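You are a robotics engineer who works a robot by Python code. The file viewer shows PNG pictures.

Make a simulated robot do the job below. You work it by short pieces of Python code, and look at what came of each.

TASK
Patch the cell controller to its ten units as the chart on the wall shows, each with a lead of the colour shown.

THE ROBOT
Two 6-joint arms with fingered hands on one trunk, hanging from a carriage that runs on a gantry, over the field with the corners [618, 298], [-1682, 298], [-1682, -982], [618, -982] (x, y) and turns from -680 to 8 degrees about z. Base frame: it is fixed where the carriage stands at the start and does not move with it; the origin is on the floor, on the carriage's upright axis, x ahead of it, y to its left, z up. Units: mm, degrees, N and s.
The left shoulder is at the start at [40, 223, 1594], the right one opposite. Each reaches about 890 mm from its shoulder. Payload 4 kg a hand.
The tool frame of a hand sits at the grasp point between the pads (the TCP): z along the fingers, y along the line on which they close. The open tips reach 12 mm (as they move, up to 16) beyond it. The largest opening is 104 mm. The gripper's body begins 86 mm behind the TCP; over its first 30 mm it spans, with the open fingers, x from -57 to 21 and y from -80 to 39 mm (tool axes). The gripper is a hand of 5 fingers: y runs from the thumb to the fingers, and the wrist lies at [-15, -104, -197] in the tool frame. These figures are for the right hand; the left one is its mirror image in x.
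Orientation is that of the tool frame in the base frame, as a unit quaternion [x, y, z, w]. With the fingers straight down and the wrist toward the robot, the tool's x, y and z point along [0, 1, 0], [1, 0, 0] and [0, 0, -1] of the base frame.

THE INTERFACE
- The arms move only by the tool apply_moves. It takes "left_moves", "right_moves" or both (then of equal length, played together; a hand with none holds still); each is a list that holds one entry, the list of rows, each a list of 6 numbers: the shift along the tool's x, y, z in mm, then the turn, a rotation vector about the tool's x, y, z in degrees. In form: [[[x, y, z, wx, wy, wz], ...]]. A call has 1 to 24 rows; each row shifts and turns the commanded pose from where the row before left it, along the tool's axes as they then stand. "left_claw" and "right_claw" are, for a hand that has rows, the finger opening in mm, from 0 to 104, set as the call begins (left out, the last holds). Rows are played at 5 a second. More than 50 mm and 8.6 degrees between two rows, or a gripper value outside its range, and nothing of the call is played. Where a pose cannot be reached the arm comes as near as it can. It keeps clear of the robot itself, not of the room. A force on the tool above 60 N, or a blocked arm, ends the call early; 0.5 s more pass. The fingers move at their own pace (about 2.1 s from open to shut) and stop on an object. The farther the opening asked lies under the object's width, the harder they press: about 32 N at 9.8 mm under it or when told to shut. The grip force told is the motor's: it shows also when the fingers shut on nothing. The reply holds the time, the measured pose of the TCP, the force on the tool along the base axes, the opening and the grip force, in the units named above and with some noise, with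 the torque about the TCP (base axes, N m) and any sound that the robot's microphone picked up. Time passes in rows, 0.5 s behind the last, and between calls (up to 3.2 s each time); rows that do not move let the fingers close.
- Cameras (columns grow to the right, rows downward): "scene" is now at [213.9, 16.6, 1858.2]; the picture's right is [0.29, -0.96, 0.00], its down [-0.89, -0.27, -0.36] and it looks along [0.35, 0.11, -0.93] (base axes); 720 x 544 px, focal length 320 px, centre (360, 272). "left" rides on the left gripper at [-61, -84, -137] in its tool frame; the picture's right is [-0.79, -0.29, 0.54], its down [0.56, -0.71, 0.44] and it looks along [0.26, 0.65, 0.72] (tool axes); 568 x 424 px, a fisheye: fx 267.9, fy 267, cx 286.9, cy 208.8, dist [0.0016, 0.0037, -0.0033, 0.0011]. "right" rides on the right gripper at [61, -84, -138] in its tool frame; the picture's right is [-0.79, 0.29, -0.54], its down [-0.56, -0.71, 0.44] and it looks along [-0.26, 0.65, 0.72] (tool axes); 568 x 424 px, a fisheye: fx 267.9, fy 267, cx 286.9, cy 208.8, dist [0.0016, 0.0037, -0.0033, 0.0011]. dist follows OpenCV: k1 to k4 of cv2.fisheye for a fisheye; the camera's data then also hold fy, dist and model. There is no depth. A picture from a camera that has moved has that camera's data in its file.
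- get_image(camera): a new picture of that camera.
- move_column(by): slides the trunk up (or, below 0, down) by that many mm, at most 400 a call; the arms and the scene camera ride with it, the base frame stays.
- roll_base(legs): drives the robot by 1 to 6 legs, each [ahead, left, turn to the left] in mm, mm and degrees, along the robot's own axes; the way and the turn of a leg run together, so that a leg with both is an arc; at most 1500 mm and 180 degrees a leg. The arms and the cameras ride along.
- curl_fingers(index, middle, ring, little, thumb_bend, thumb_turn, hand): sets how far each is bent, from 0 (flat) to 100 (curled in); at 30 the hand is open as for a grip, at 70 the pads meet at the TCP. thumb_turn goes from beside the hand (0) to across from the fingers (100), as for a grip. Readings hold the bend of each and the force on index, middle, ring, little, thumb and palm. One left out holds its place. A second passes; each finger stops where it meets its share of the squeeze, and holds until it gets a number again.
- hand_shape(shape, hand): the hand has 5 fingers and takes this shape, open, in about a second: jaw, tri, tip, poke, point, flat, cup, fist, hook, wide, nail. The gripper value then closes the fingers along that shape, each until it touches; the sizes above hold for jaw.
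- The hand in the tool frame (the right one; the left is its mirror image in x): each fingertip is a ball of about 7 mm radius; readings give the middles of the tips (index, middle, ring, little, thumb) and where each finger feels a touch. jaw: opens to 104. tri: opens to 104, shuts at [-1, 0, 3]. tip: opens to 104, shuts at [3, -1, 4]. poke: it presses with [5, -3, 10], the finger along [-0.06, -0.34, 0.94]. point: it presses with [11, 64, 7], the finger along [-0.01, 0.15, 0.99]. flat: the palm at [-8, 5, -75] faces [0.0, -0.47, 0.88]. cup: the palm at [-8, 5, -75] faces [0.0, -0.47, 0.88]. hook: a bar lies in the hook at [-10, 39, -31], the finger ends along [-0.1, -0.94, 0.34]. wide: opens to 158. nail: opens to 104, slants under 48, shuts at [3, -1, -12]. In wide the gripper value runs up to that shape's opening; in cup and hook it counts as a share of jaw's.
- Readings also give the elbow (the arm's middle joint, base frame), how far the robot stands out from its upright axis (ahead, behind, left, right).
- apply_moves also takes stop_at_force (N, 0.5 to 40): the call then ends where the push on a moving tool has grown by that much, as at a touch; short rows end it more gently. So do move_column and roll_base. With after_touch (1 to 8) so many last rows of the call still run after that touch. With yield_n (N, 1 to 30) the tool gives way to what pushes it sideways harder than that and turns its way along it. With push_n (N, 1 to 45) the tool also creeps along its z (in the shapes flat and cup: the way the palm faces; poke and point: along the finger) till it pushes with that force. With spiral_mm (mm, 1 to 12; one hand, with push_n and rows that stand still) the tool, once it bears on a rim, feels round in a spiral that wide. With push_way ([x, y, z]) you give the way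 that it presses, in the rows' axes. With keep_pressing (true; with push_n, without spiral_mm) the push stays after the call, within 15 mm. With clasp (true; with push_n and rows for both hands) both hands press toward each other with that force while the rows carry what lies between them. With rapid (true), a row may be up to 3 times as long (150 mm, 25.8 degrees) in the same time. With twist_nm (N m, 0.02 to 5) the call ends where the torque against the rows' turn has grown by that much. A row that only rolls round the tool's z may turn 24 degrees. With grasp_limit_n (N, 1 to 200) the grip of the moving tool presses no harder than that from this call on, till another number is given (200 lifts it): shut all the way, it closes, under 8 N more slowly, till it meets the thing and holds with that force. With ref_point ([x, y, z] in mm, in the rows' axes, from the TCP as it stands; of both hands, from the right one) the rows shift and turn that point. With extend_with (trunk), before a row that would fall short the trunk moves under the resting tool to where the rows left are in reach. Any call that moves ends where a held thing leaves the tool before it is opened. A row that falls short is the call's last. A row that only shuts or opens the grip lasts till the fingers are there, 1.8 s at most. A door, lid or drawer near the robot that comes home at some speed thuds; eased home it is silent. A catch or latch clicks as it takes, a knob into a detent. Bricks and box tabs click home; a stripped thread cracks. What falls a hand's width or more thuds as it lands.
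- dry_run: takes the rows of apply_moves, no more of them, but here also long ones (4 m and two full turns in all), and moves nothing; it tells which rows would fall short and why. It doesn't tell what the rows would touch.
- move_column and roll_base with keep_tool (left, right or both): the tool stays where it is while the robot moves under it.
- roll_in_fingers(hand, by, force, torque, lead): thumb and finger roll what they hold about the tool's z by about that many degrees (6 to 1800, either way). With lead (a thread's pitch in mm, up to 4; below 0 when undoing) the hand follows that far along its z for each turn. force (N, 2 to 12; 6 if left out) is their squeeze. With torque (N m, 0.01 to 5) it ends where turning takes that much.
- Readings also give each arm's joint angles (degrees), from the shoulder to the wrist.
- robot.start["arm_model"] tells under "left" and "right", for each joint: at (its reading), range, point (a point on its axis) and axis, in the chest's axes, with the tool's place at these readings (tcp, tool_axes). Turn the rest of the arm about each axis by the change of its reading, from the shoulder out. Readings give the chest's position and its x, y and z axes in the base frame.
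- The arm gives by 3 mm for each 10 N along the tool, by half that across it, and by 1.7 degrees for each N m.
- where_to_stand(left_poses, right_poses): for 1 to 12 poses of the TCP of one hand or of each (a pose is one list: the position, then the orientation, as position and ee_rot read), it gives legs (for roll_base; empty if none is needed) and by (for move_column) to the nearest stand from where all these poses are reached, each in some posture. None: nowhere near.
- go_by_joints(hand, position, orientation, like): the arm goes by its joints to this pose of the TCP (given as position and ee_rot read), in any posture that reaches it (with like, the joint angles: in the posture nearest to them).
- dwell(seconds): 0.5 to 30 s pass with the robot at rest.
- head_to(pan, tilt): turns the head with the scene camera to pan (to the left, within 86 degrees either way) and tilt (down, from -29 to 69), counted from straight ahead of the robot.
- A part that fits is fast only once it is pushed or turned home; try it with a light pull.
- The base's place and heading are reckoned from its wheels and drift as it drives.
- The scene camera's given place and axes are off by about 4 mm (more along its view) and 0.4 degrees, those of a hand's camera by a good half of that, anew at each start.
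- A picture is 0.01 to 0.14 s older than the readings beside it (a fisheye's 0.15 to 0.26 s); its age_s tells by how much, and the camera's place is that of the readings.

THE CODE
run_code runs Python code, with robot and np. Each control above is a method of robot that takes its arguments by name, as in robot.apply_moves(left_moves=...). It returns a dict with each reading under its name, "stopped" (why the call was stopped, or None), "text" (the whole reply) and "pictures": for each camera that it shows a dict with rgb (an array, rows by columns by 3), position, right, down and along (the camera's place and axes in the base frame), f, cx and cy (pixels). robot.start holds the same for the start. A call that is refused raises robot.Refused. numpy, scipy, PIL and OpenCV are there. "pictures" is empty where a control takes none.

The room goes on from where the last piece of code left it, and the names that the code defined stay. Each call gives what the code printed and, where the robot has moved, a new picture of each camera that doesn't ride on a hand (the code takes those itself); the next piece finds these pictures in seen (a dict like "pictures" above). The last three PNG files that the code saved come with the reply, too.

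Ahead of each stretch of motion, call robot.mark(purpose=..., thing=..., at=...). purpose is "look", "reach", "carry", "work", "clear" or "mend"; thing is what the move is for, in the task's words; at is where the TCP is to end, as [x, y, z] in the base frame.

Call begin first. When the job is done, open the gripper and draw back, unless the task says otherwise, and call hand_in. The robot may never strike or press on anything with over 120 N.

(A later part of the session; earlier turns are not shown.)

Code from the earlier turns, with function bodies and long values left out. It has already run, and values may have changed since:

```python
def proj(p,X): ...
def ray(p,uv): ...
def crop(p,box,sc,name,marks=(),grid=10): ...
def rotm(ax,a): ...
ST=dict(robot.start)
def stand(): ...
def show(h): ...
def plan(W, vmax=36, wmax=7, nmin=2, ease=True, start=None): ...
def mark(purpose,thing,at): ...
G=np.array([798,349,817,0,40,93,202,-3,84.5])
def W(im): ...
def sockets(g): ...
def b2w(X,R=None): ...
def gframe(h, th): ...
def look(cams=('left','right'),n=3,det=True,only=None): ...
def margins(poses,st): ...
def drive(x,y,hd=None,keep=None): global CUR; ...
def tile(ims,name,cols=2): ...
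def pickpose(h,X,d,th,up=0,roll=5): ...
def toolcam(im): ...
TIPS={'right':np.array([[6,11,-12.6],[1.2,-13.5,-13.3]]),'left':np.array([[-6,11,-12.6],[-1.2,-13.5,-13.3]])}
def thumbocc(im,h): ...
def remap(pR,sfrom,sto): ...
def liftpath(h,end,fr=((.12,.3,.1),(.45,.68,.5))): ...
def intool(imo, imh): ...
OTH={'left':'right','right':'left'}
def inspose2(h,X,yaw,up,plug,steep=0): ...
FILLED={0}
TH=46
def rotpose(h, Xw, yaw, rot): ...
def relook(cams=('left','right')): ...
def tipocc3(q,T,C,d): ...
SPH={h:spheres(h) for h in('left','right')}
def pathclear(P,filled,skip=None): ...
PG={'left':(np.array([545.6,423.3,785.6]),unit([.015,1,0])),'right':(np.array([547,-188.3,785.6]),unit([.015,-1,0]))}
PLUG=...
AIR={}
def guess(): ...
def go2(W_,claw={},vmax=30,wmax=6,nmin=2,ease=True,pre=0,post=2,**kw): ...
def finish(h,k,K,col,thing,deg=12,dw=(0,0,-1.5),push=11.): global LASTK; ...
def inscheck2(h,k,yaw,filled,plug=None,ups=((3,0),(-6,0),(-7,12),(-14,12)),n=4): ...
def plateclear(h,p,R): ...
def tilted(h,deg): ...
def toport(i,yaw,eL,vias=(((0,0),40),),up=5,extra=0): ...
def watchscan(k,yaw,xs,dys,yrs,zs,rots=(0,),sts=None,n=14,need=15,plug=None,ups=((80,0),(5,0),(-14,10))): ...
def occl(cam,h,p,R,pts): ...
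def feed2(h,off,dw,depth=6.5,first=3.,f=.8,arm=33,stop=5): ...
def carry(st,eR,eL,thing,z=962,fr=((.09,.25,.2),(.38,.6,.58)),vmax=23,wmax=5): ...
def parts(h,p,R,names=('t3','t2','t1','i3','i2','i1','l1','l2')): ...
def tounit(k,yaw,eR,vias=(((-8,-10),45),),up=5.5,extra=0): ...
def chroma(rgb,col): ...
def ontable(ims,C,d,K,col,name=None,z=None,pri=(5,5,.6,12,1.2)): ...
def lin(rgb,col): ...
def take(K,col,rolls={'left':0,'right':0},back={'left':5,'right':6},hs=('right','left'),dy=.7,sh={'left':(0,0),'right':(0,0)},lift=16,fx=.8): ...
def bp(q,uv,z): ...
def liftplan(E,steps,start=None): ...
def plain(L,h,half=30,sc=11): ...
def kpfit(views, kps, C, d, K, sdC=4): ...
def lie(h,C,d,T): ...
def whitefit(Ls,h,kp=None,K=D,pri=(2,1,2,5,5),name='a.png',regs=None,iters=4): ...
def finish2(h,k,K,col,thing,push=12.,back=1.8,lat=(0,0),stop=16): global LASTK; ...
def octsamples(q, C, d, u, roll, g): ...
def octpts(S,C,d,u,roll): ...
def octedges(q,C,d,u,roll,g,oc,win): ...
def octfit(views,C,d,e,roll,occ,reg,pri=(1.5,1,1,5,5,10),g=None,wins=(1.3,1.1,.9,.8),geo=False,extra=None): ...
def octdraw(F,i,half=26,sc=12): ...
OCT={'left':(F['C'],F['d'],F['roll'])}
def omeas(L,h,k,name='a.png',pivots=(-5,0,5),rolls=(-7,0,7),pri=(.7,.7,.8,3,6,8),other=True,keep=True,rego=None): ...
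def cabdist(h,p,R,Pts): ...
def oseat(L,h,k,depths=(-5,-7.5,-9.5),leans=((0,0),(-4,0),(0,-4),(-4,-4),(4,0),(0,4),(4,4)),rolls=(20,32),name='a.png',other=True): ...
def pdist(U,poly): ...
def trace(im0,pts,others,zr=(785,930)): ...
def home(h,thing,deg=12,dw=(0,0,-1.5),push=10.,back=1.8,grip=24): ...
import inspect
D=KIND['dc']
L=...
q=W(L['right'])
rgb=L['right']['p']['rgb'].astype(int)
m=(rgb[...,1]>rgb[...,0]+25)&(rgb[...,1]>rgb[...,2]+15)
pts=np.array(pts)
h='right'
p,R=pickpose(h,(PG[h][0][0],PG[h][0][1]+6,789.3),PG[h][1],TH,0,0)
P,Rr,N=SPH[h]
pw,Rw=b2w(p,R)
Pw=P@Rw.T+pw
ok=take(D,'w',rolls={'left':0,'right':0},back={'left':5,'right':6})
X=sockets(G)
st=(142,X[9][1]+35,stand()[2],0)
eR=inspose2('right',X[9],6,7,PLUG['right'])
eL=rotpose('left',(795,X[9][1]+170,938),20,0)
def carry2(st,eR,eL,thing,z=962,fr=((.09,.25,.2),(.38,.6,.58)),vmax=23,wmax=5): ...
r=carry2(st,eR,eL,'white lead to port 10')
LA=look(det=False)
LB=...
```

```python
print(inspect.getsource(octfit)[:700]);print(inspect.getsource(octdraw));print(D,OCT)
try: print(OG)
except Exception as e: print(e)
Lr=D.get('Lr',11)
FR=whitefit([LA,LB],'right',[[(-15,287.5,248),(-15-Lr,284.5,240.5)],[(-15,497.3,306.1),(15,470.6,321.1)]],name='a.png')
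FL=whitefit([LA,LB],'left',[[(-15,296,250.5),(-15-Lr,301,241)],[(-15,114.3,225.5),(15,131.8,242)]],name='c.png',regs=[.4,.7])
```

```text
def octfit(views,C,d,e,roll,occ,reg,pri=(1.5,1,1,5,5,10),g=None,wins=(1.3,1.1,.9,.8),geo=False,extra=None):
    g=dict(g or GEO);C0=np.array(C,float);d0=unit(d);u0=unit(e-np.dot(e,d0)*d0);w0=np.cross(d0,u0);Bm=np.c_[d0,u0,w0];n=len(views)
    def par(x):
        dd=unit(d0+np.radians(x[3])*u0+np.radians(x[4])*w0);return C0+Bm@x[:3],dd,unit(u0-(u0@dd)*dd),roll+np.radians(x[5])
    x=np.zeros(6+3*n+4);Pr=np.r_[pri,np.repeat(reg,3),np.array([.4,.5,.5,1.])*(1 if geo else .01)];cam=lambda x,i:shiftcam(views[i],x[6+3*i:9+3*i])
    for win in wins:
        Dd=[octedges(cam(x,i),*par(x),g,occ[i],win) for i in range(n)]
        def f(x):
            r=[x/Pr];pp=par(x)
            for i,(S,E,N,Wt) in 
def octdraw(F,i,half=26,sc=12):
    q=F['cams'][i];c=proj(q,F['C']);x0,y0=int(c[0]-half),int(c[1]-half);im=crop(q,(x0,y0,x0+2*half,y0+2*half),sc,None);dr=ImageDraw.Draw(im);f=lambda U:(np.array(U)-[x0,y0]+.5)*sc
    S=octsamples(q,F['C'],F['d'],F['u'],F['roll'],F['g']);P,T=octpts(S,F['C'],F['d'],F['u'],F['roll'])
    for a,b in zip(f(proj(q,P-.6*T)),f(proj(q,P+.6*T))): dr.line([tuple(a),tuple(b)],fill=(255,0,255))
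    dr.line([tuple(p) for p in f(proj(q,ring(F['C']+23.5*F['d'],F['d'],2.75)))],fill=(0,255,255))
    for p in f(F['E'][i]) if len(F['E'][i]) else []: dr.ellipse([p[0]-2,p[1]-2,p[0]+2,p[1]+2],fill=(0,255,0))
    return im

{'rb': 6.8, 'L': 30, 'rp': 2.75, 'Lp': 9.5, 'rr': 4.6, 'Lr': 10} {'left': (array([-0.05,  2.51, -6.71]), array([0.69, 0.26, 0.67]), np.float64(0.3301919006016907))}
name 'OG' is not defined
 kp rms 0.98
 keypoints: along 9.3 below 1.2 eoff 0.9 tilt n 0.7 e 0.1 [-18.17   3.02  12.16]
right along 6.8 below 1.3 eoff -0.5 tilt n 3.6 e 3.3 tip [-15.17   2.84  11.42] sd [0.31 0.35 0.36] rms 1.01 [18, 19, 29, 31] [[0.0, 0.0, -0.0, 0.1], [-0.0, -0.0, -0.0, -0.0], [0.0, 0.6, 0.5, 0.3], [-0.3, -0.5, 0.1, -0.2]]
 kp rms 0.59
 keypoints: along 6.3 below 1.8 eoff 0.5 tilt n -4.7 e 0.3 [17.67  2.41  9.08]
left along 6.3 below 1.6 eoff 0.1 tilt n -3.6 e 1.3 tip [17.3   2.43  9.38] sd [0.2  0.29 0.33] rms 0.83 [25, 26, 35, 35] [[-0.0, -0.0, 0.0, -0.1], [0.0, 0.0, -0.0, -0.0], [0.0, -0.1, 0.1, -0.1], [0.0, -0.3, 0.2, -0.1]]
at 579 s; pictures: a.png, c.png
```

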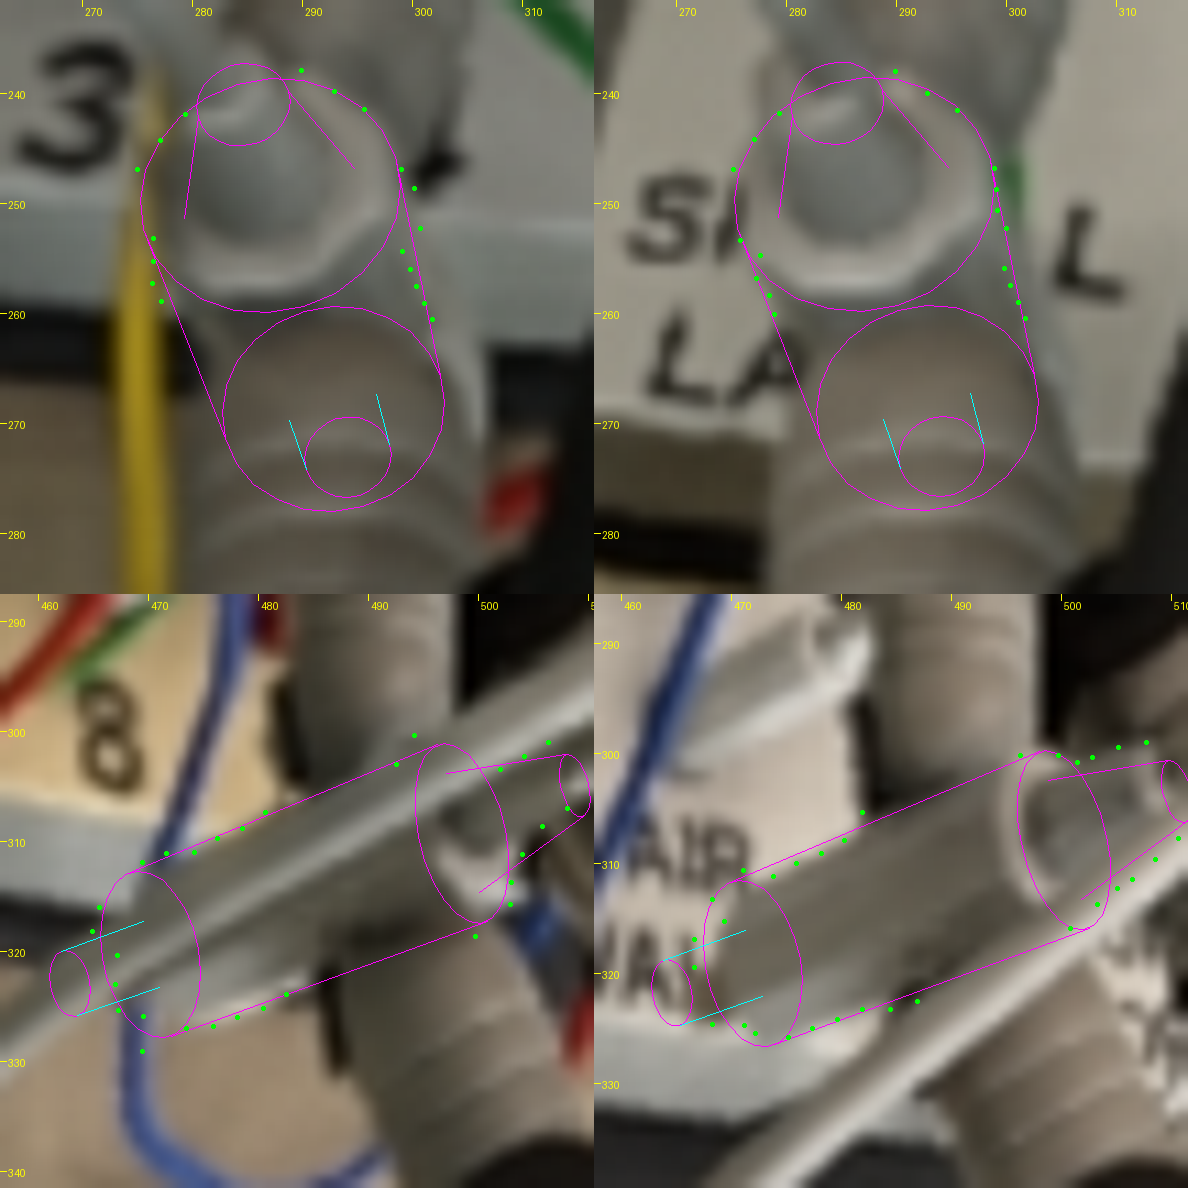

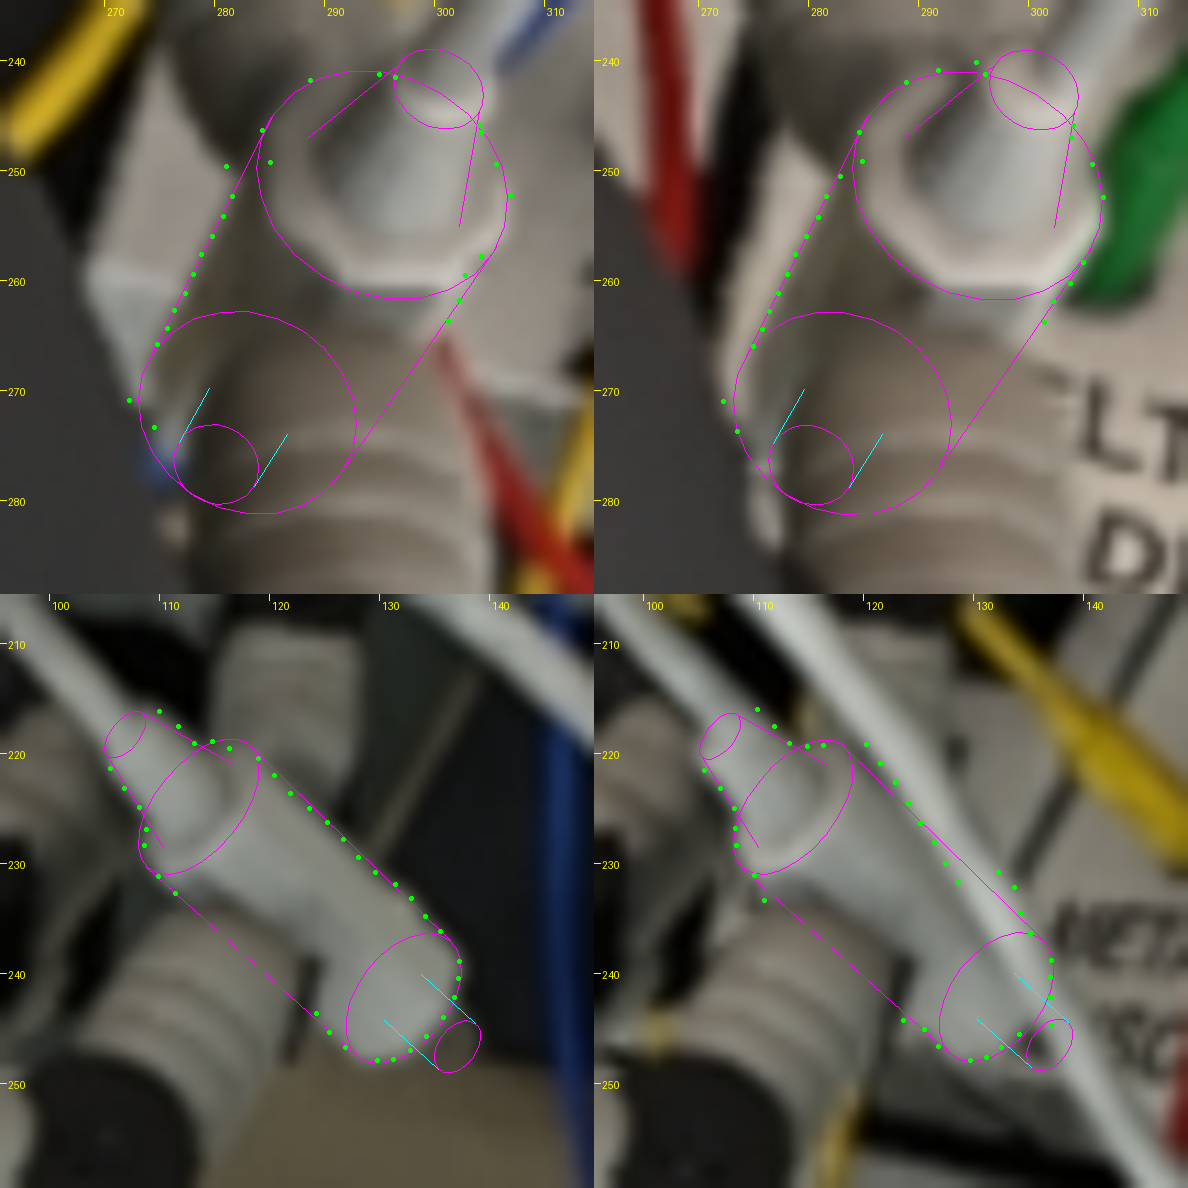

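```python
def octair(Ls,h,C,d,use=None,rolls=(0,15,30),piv=(-6,0,6),name='a.png',regs=None,al=(0,)):
    o=OTH[h];c,a,e=gframe(h,46);T=Ls[-1][h]['tips'][h][[0,4]];m=T.mean(0)
    own=[toolcam(l[h]) for l in Ls];oth=[intool(l[o],l[h]) for j,l in enumerate(Ls) if use is None or j in use]
    oc=[thumbocc(l[h],h) for l in Ls]+[tipocc3(q,T,C,d) for q in oth];rg=[.1]*len(own)+(regs or [.6]*len(oth));Fs=[]
    for s in al:
      for pa in piv:
        pv=C-15*d;M=rotm(e,np.radians(pa));C1=pv+M@(C-pv)+s*d;d1=M@d
        for r0 in rolls: Fs.append(octfit(own+oth,C1,d1,e,np.radians(r0),oc,rg,pri=(2,1,1.5,4,6,10),wins=(1.4,1.)))
    Fs.sort(key=lambda F:-F['score']);B=Fs[0];F=octfit(own+oth,B['C'],B['d'],e,B['roll'],oc,rg,pri=(2,1,1.5,4,6,10),wins=(1.1,.8))
    for f in [F]+Fs[:5]: print(round(f['score']),lie(h,f['C'],f['d'],T),'roll %.0f'%np.degrees(f['roll']),'tip',f['C']+24.5*f['d'])
    print('sd',F['sd'],np.round(F['nu'],1).tolist())
    OCT[h]=(F['C'],F['d'],F['roll']);PLUG[h]=(F['C']+24.5*F['d'],F['d']);AIR[h]=PLUG[h];AIR[h+'im']=Ls[-1][h]
    tile([octdraw(F,i) for i in range(len(own+oth))],name);return F
h='right';C,d=kpfit([toolcam(LB[h]),intool(LB['left'],LB[h])],[[(-15,287.5,248),(-25,284.5,240.5),(15,296.5,269)],[(-15,497.5,306.3),(15,471,319.5)]],PLUG[h][0]-24.5*PLUG[h][1],PLUG[h][1],D)
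FR=octair([LA,LB],'right',C,d,use=(1,),name='a.png',al=(-1,1))
h='left';FL=octair([LA,LB],'left',PLUG[h][0]-24.5*PLUG[h][1],PLUG[h][1],use=(0,1),name='c.png',piv=(-4,0))
```

```text
kp rms 0.70
114 along 7.4 below 1.2 eoff 0.3 tilt n -3.3 e 1.6 roll 17 tip [-18.44   3.49   9.22]
113 along 7.6 below 1.2 eoff 0.4 tilt n -3.3 e 1.6 roll 18 tip [-18.56   3.6    9.33]
111 along 7.6 below 1.2 eoff 0.4 tilt n -3.2 e 1.7 roll 17 tip [-18.5    3.66   9.38]
105 along 7.3 below 0.9 eoff 0.5 tilt n -3.6 e 2.8 roll 3 tip [-18.47   4.41   8.78]
104 along 7.6 below 1.1 eoff 0.5 tilt n -2.9 e 1.5 roll 17 tip [-18.46   3.59   9.47]
100 along 7.2 below 0.8 eoff 0.5 tilt n -3.8 e 2.6 roll 3 tip [-18.6    4.32   8.61]
sd [0.25 0.35 0.41] [[-0.0, -0.0, 0.0], [0.0, 0.0, -0.0], [0.0, -0.1, 0.5]]
155 along 6.3 below 2.0 eoff 0.5 tilt n -2.9 e 0.8 roll 22 tip [16.78  2.44  9.9 ]
160 along 6.2 below 1.9 eoff 0.4 tilt n -3.0 e 0.7 roll 22 tip [16.8   2.29  9.78]
157 along 6.2 below 2.0 eoff 0.4 tilt n -3.0 e 0.8 roll 22 tip [16.76  2.38  9.79]
156 along 6.3 below 1.7 eoff 0.4 tilt n -4.3 e 0.8 roll 10 tip [17.54  2.56  9.14]
155 along 6.3 below 2.0 eoff 0.5 tilt n -2.9 e 0.8 roll 23 tip [16.8   2.44  9.9 ]
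155 along 6.3 below 2.0 eoff 0.5 tilt n -2.9 e 0.7 roll 23 tip [16.82  2.34  9.88]
sd [0.21 0.29 0.34] [[0.0, -0.0, 0.0], [-0.0, 0.0, -0.0], [-0.1, 0.1, 0.5], [-0.3, 0.2, -0.2]]
at 579 s; pictures: a.png, c.png
```

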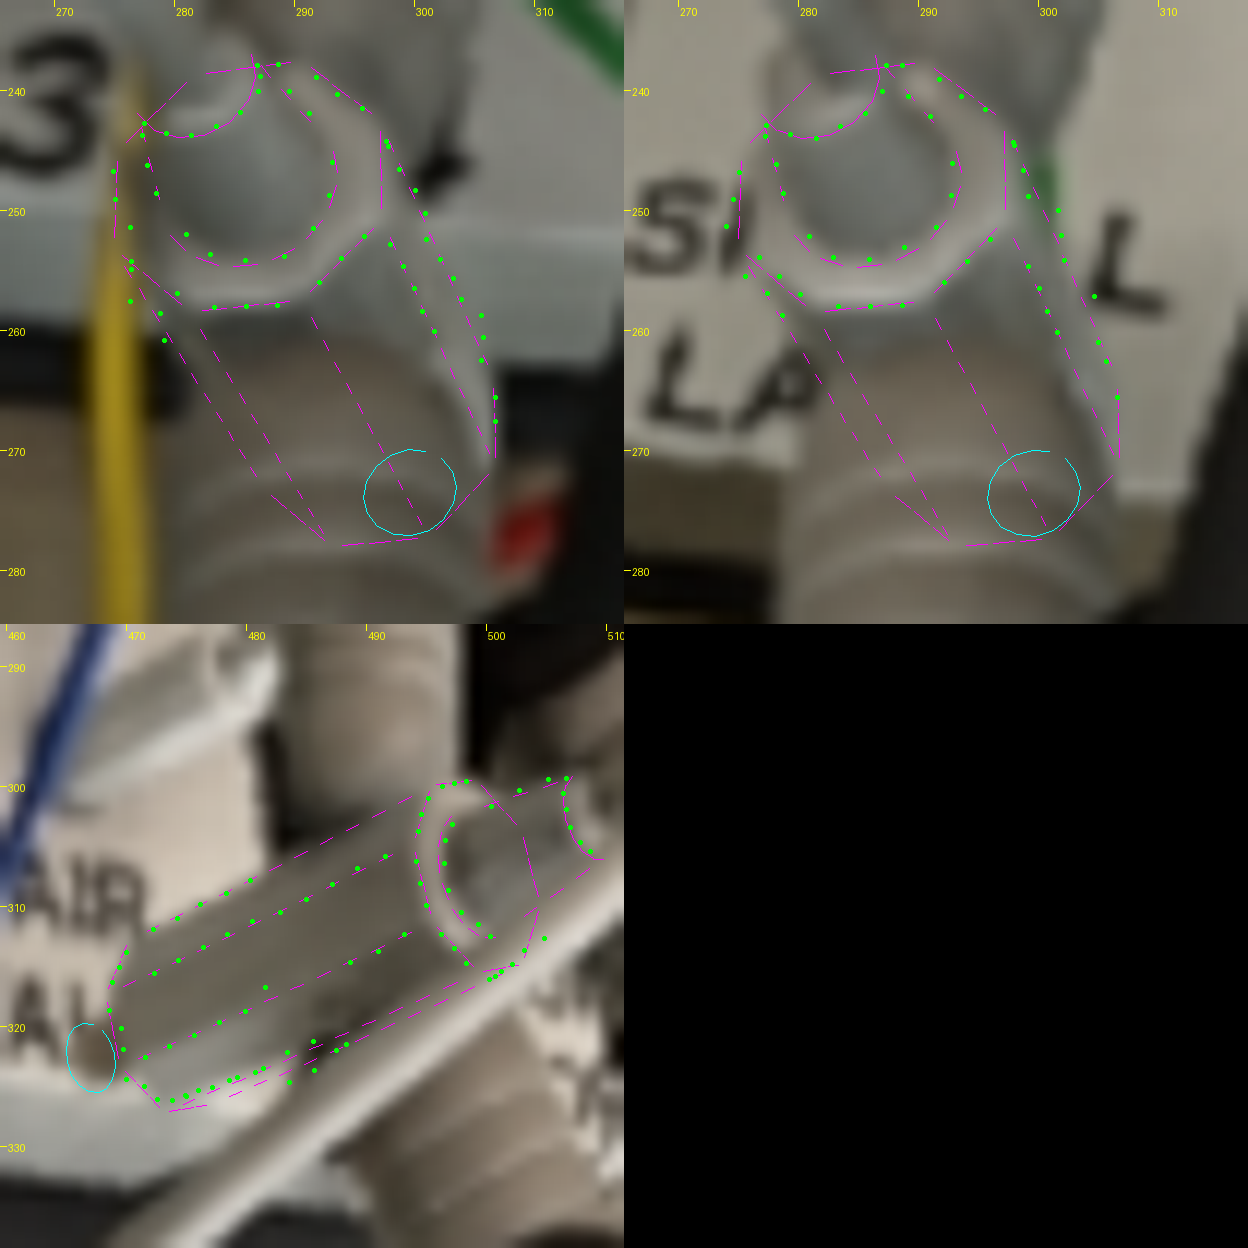

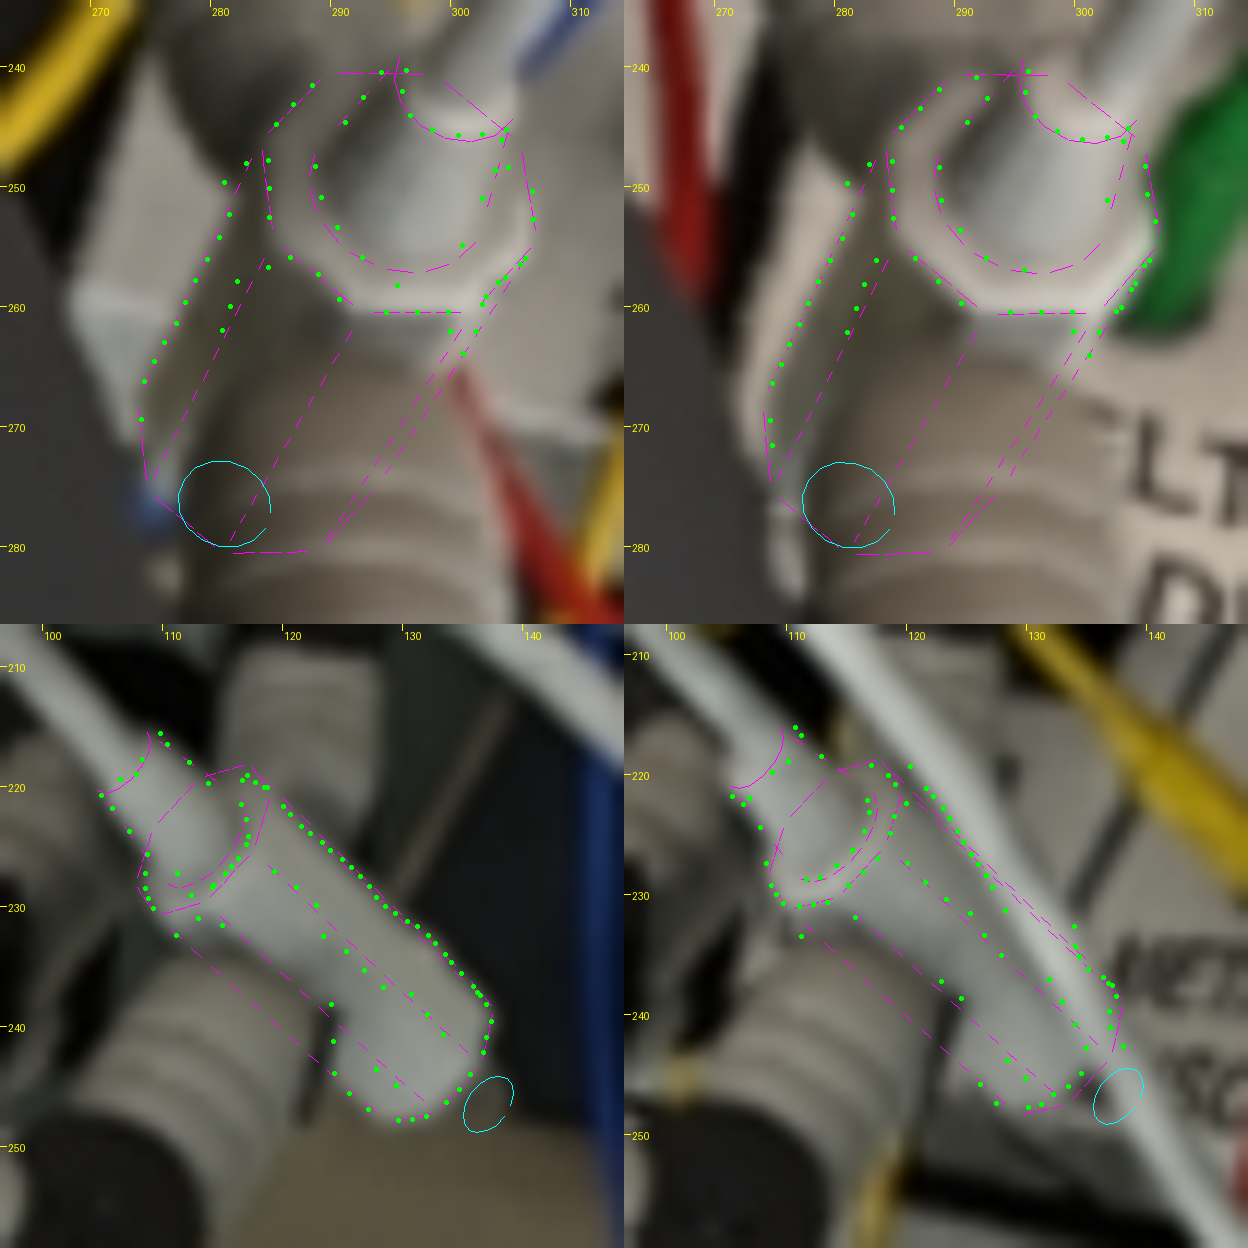

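```python
tile([crop(LB['left']['p'],(280,200,520,424),4,None,grid=20),crop(LB['right']['p'],(170,200,450,424),4,None,grid=20)],'a.png')
crop(LB['scene']['p'],(340,170,520,290),8,'b.png',grid=10)
print(proj(W(LB['left']),X[9]),proj(W(LB['right']),X[9]),W(LB['left'])['position'],W(LB['right'])['position'])
```

```text
[402.44 350.53] [321.48 315.62] [ 717.75  160.77 1100.78] [ 726.54  -67.48 1096.79]
at 579 s; pictures: b.png
```

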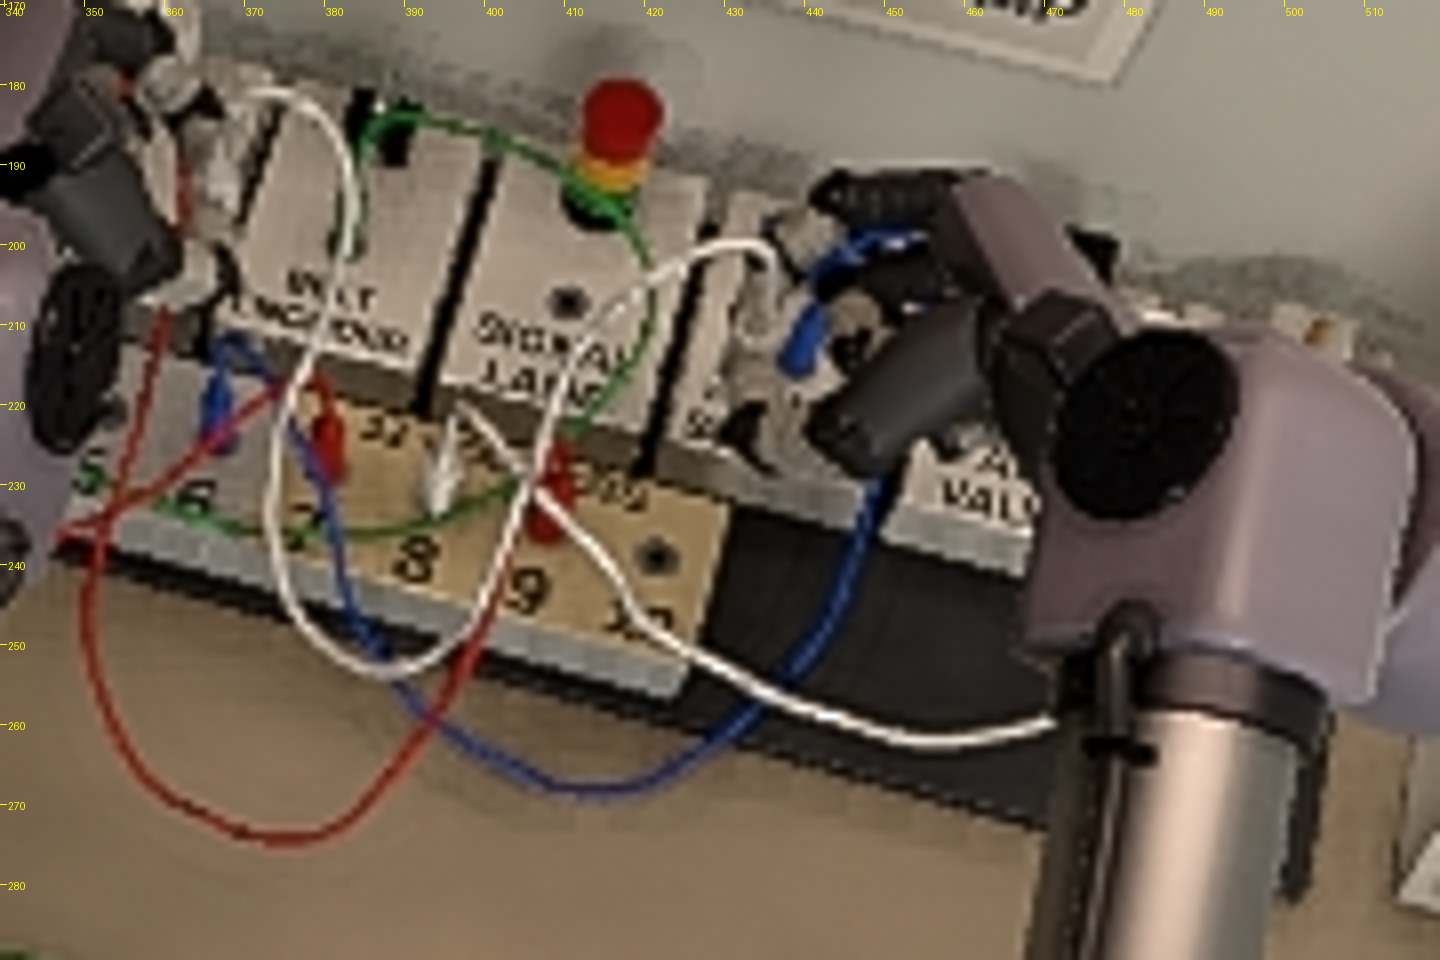

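```python
crop(LB['left']['p'],(280,200,540,424),5,'a.png',grid=20);crop(LB['right']['p'],(170,200,450,424),5,'b.png',grid=20)
```

```text
at 579 s; pictures: a.png, b.png
```

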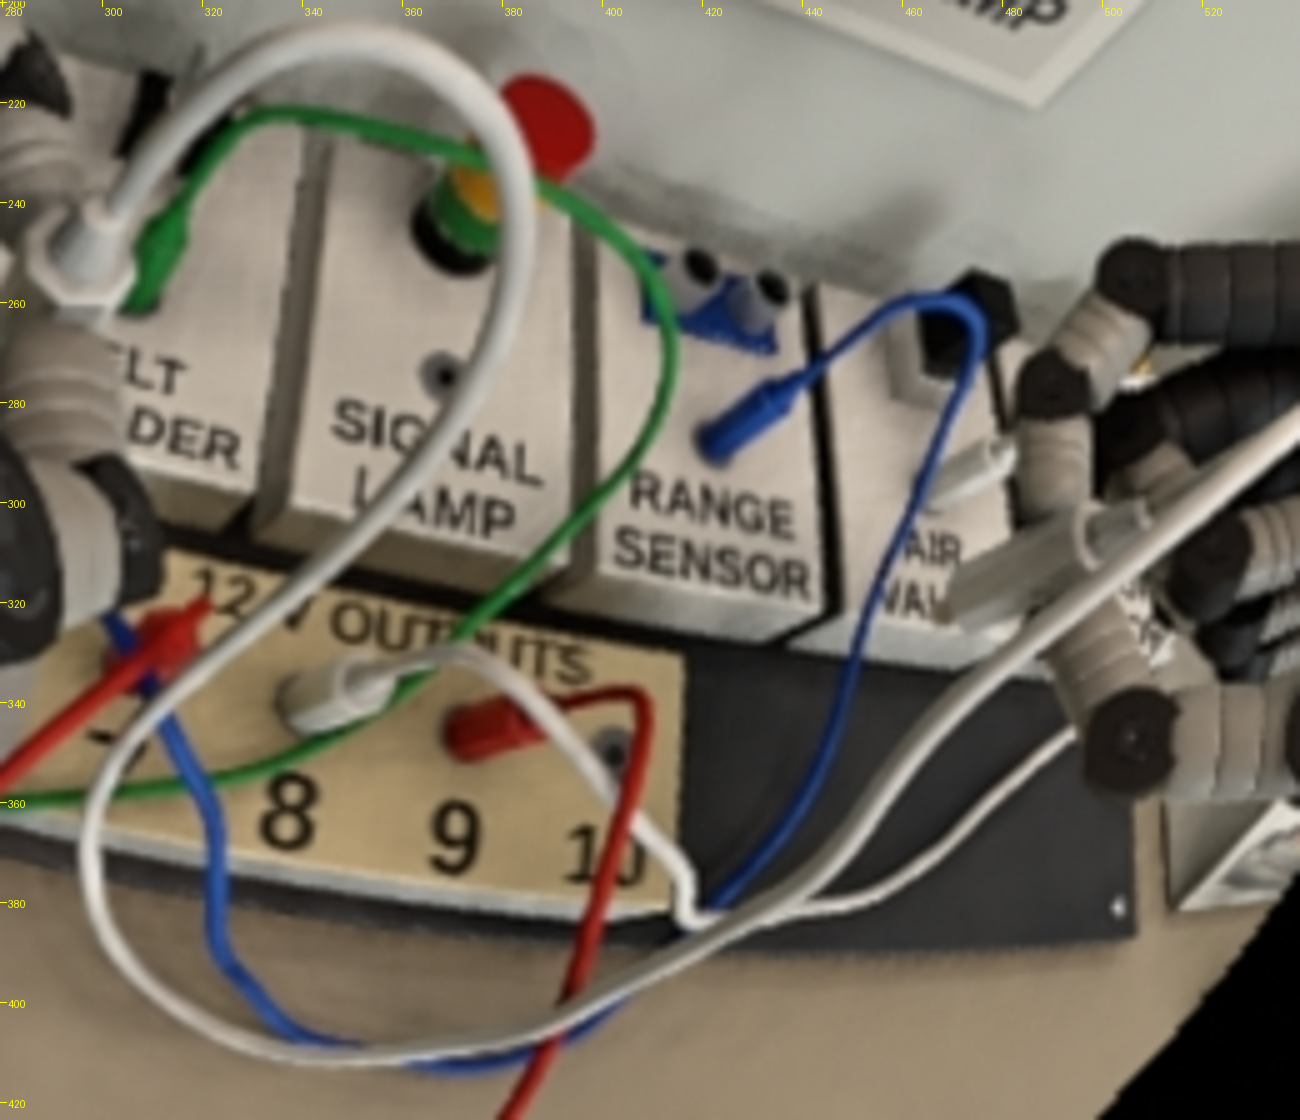

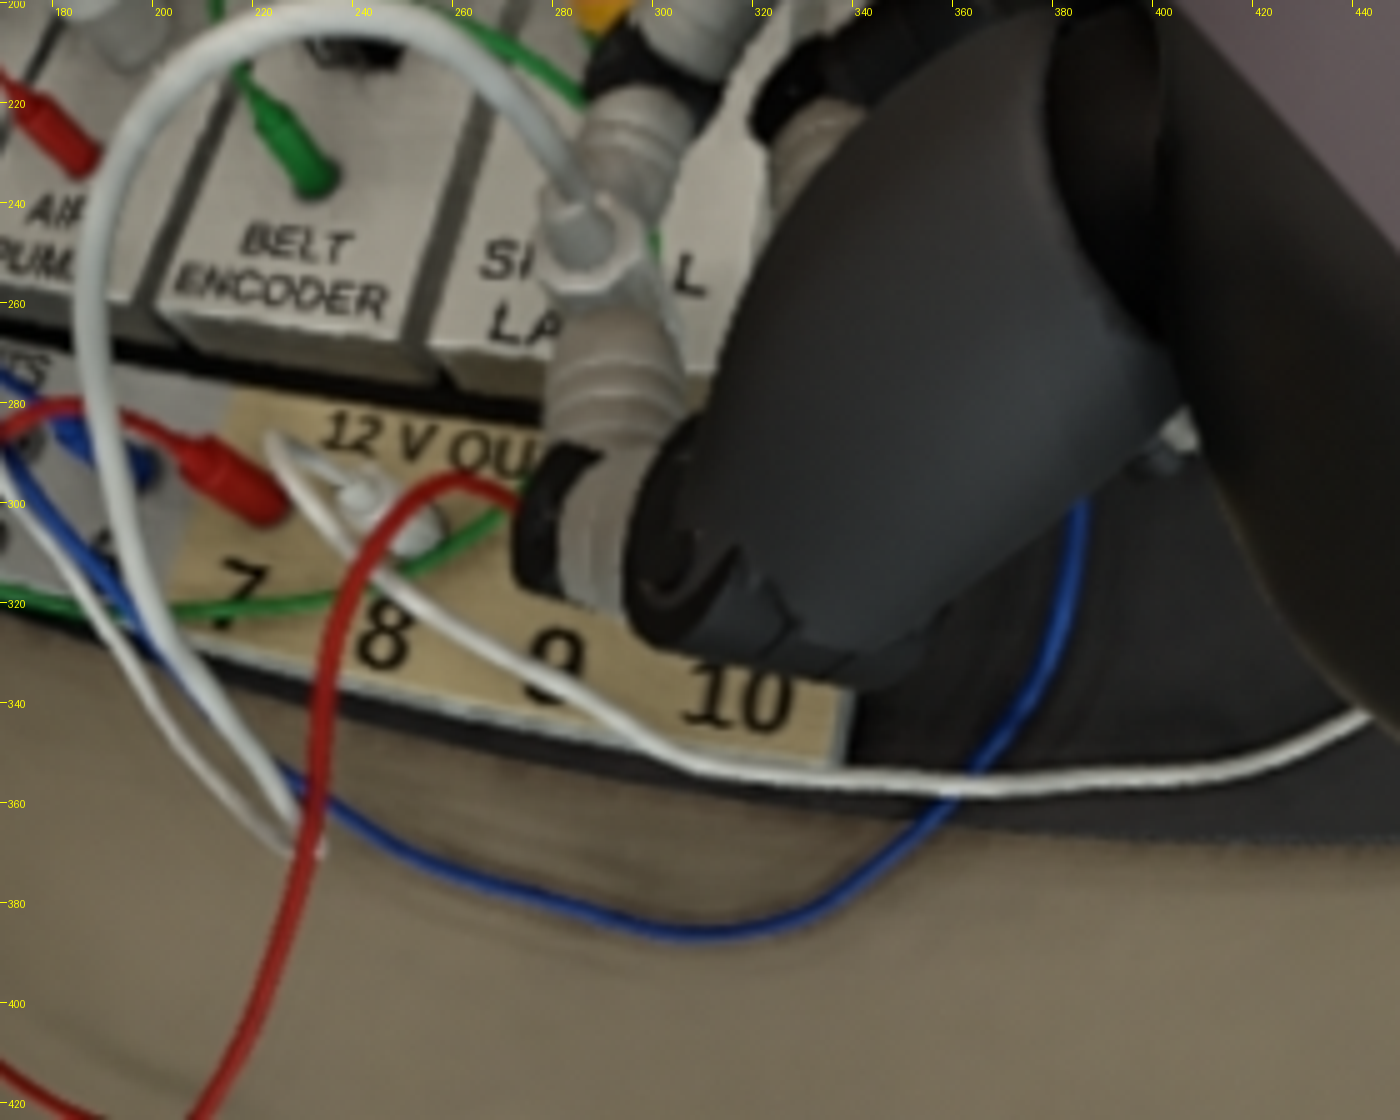

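```python
A=lambda l:np.array(l,float)
print('white8');W8=trace(LB['left'],[(371,331),(380,335),(392,347),(403,360),(416,374),(417,382),(435,382),(455,379),(470,367),(493,347)],[(LB['right'],A([(241,298),(225,286),(230,300),(244,314),(265,328),(290,342),(306,352),(340,356),(370,357),(420,353),(440,343)])),(LB['scene'],A([(396,226),(397.5,220),(402,225),(408,232),(415,240),(419,247),(428,252),(440,258),(455,262),(470,260)]))])
print('red9');R9=trace(LB['left'],[(398,338),(407,339),(408,345),(404,365),(397,390),(388,412)],[(LB['right'],A([(273,300),(262,295),(252,300),(242,314),(235,330),(232,355),(228,380),(222,400),(210,422)])),(LB['scene'],A([(409,232),(409.5,224),(405,237),(400,247),(394,259),(386,270),(376,275)]))])
print('blue6');B6=trace(LB['left'],[(452,328),(449,338),(446,348),(435,367),(423,380)],[(LB['right'],A([(387,285),(386,300),(382,322),(375,340),(362,357),(345,376),(325,385)])),(LB['scene'],A([(452,218),(449,230),(445,244),(439,253),(430,262),(415,268)]))],zr=(780,930))
print('green3');G3=trace(LB['left'],[(332,222),(355,224),(378,232),(398,243),(411,258),(413,275),(405,293),(390,310),(372,326)],[(LB['scene'],A([(385,187),(390,184),(400,186),(410,191),(417,197),(420,203),(420,210),(416,218),(411,224),(405,230)]))],zr=(820,930))
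```

```text
white8
[790.  60. 888.] [0.1 0.1] z range 886.0 891.0
[787.  52. 891.] [0.2 0.1] z range 890.0 897.0
[775.  44. 900.] [0.3 0.2] z range 899.0 902.0
[767.  28. 894.] [0.2 0.2] z range 892.0 896.0
[758.   3. 879.] [0.  0.4] z range 877.0 882.0
[752. -12. 861.] [0.  0.6] z range 858.0 864.0
[762. -84. 803.] [0.8 0.5] z range 791.0 815.0
[ 768. -127.  796.] [0.5 0.4] z range 792.0 805.0
[ 788. -163.  792.] [12.9  0. ] z range 785.0 809.0
[ 825. -232.  785.] [70.  25.5] z range 785.0 929.0
red9
[790.  29. 883.] [0.1 0.2] z range 876.0 884.0
[787.  25. 893.] [0.4 0.9] z range 889.0 895.0
[779.  28. 900.] [0.5 0. ] z range 899.0 900.0
[760.  32. 902.] [0.  1.3] z range 901.0 903.0
[739.  34. 897.] [0.1 0.9] z range 896.0 898.0
[720.  35. 889.] [0.  0.2] z range 889.0 889.0
blue6
[828. -82. 839.] [0.1 0.3] z range 838.0 840.0
[816. -82. 832.] [0.  0.4] z range 831.0 833.0
[804. -81. 827.] [0.2 0.1] z range 826.0 828.0
[781. -77. 810.] [0.  0.6] z range 809.0 812.0
[765. -67. 798.] [0.5 0.3] z range 796.0 799.0
green3
[906. 110. 877.] [0.] z range 834.0 892.0
[869. 100. 928.] [0.] z range 898.0 929.0
[875.  73. 919.] [0.] z range 907.0 929.0
[870.  51. 918.] [0.] z range 910.0 929.0
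[866.  29. 907.] [0.1] z range 901.0 914.0
[859.  15. 889.] [0.1] z range 885.0 893.0
[848.  12. 867.] [0.] z range 863.0 871.0
[834.  18. 845.] [0.1] z range 840.0 849.0
[818.  30. 825.] [0.] z range 820.0 831.0
at 579 s; pictures: none, as the robot has not moved
```

```python
def dens(P,step=4):
    P=np.array(P,float);return np.concatenate([np.linspace(a,b,max(2,int(np.linalg.norm(b-a)/step)),endpoint=False) for a,b in zip(P[:-1],P[1:])]).round()
cW8=dens(list(W8[:6])+[(753,-32,838),(757,-58,816)]+list(W8[6:9]));cR9=dens(R9);cB6=dens([(885,-70,905),(865,-80,890),(845,-82,858)]+list(B6));cG3=dens(G3[2:])
X=sockets(G);pl=tilted('right',2)
WR=[inspose2('right',X[9]+[v[0],v[1],0],6,u,pl) for v,u in(((14,0),68),((16,0),27))]+[inspose2('right',X[9],6,5.5,pl)]
for w in WR: print([cabdist('right',*w,c) for c in(cW8,cR9,cB6,cG3)])
parts('right',*WR[-1],names=('t3','t2','t1','i3','l1'))
pathclear(plan({'right':WR},20,5),FILLED,9)
```

```text
[(41.0, 't2', [759.0, 6.0, 881.0], [-0.4, 0.5, -0.8]), (41.0, 't2', [779.0, 28.0, 900.0], [0.0, 0.9, -0.4]), (32.0, 'l1', [865.0, -80.0, 890.0], [0.9, 0.0, -0.5]), (41.0, 'i2', [860.0, 18.0, 893.0], [0.4, 0.7, -0.6])]
[(20.0, 't2', [757.0, -0.0, 875.0], [-0.8, 0.6, -0.2]), (35.0, 't2', [787.0, 25.0, 893.0], [0.1, 1.0, 0.3]), (8.0, 'l1', [849.0, -82.0, 865.0], [0.9, 0.2, -0.5]), (22.0, 'i2', [850.0, 12.0, 871.0], [0.3, 0.9, -0.3])]
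[(2.0, 't2', [753.0, -18.0, 854.0], [-0.9, 0.1, -0.4]), (45.0, 't3', [790.0, 29.0, 883.0], [0.1, 0.9, 0.5]), (5.0, 'l1', [824.0, -82.0, 837.0], [0.6, -0.1, -0.8]), (27.0, 'i2', [841.0, 15.0, 856.0], [0.5, 0.9, -0.1])]
t3 [786. -18. 857.] [765. -19. 859.] r 9.0
t2 [765. -19. 859.] [757. -46. 890.] r 11.0
t1 [757. -46. 890.] [775. -70. 922.] r 15.0
i3 [806. -15. 857.] [824. -16. 858.] r 7.5
l1 [813. -76. 845.] [ 828. -103.  865.] r 9.5
 clear right ('plug8', (25.5, 'i3'), 8)
at 579 s; pictures: none, as the robot has not moved
```

```python
mark('carry','white lead to port 10',WR[-1][0])
r=go2({'right':WR},vmax=20,wmax=5,post=3);show('right')
L=relook();off,dw=omeas(L,'right',9)
tile(plain(L,'right'),'c.png')
tile([crop(L[c]['p'],(0,0,568,424),1.7,None,grid=50) for c in('left','right')],'b.png')
```

```text
chk right rows 8 err 0.0 margin 4.0 dq 5 minq6 49 [ 33.61 -10.08  50.28  30.09 -48.69  11.51]
t 581.4 stopped None right joints allow a turn about the tool's z of: [60.0, -30.0]
right p [794.2, -11.6, 846.3] F [0.7, 0.2, -0.2] w 8.9 gf 5.2 ff [4.7, 0.1, 0.1, 0.0, 4.6, 0.0] q [ 33.3 -10.1  50.6  29.9 -48.4  11.5]
[(2, 5, 0.65, [0.27, -0.11, 0.23]), (1, 7, 0.34, [0.68, -0.11, 0.21])]
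right tip-socket [ 1.16 -0.8   6.41] sd [0.31 0.28 0.36] lean [ 0.65 -1.45] | along 6.7 below 0.8 eoff -0.0 tilt n -2.7 e 1.8 roll 19 score 71
   by the last lie [ 1.42 -0.67  5.7 ] | runners-up [(70, [1.3, -0.8, 6.2]), (70, [1.2, -0.8, 6.0]), (70, [1.2, -0.7, 6.6]), (69, [1.3, -0.8, 6.4])]
at 581 s; pictures: scene, a.png, c.png, b.png
```

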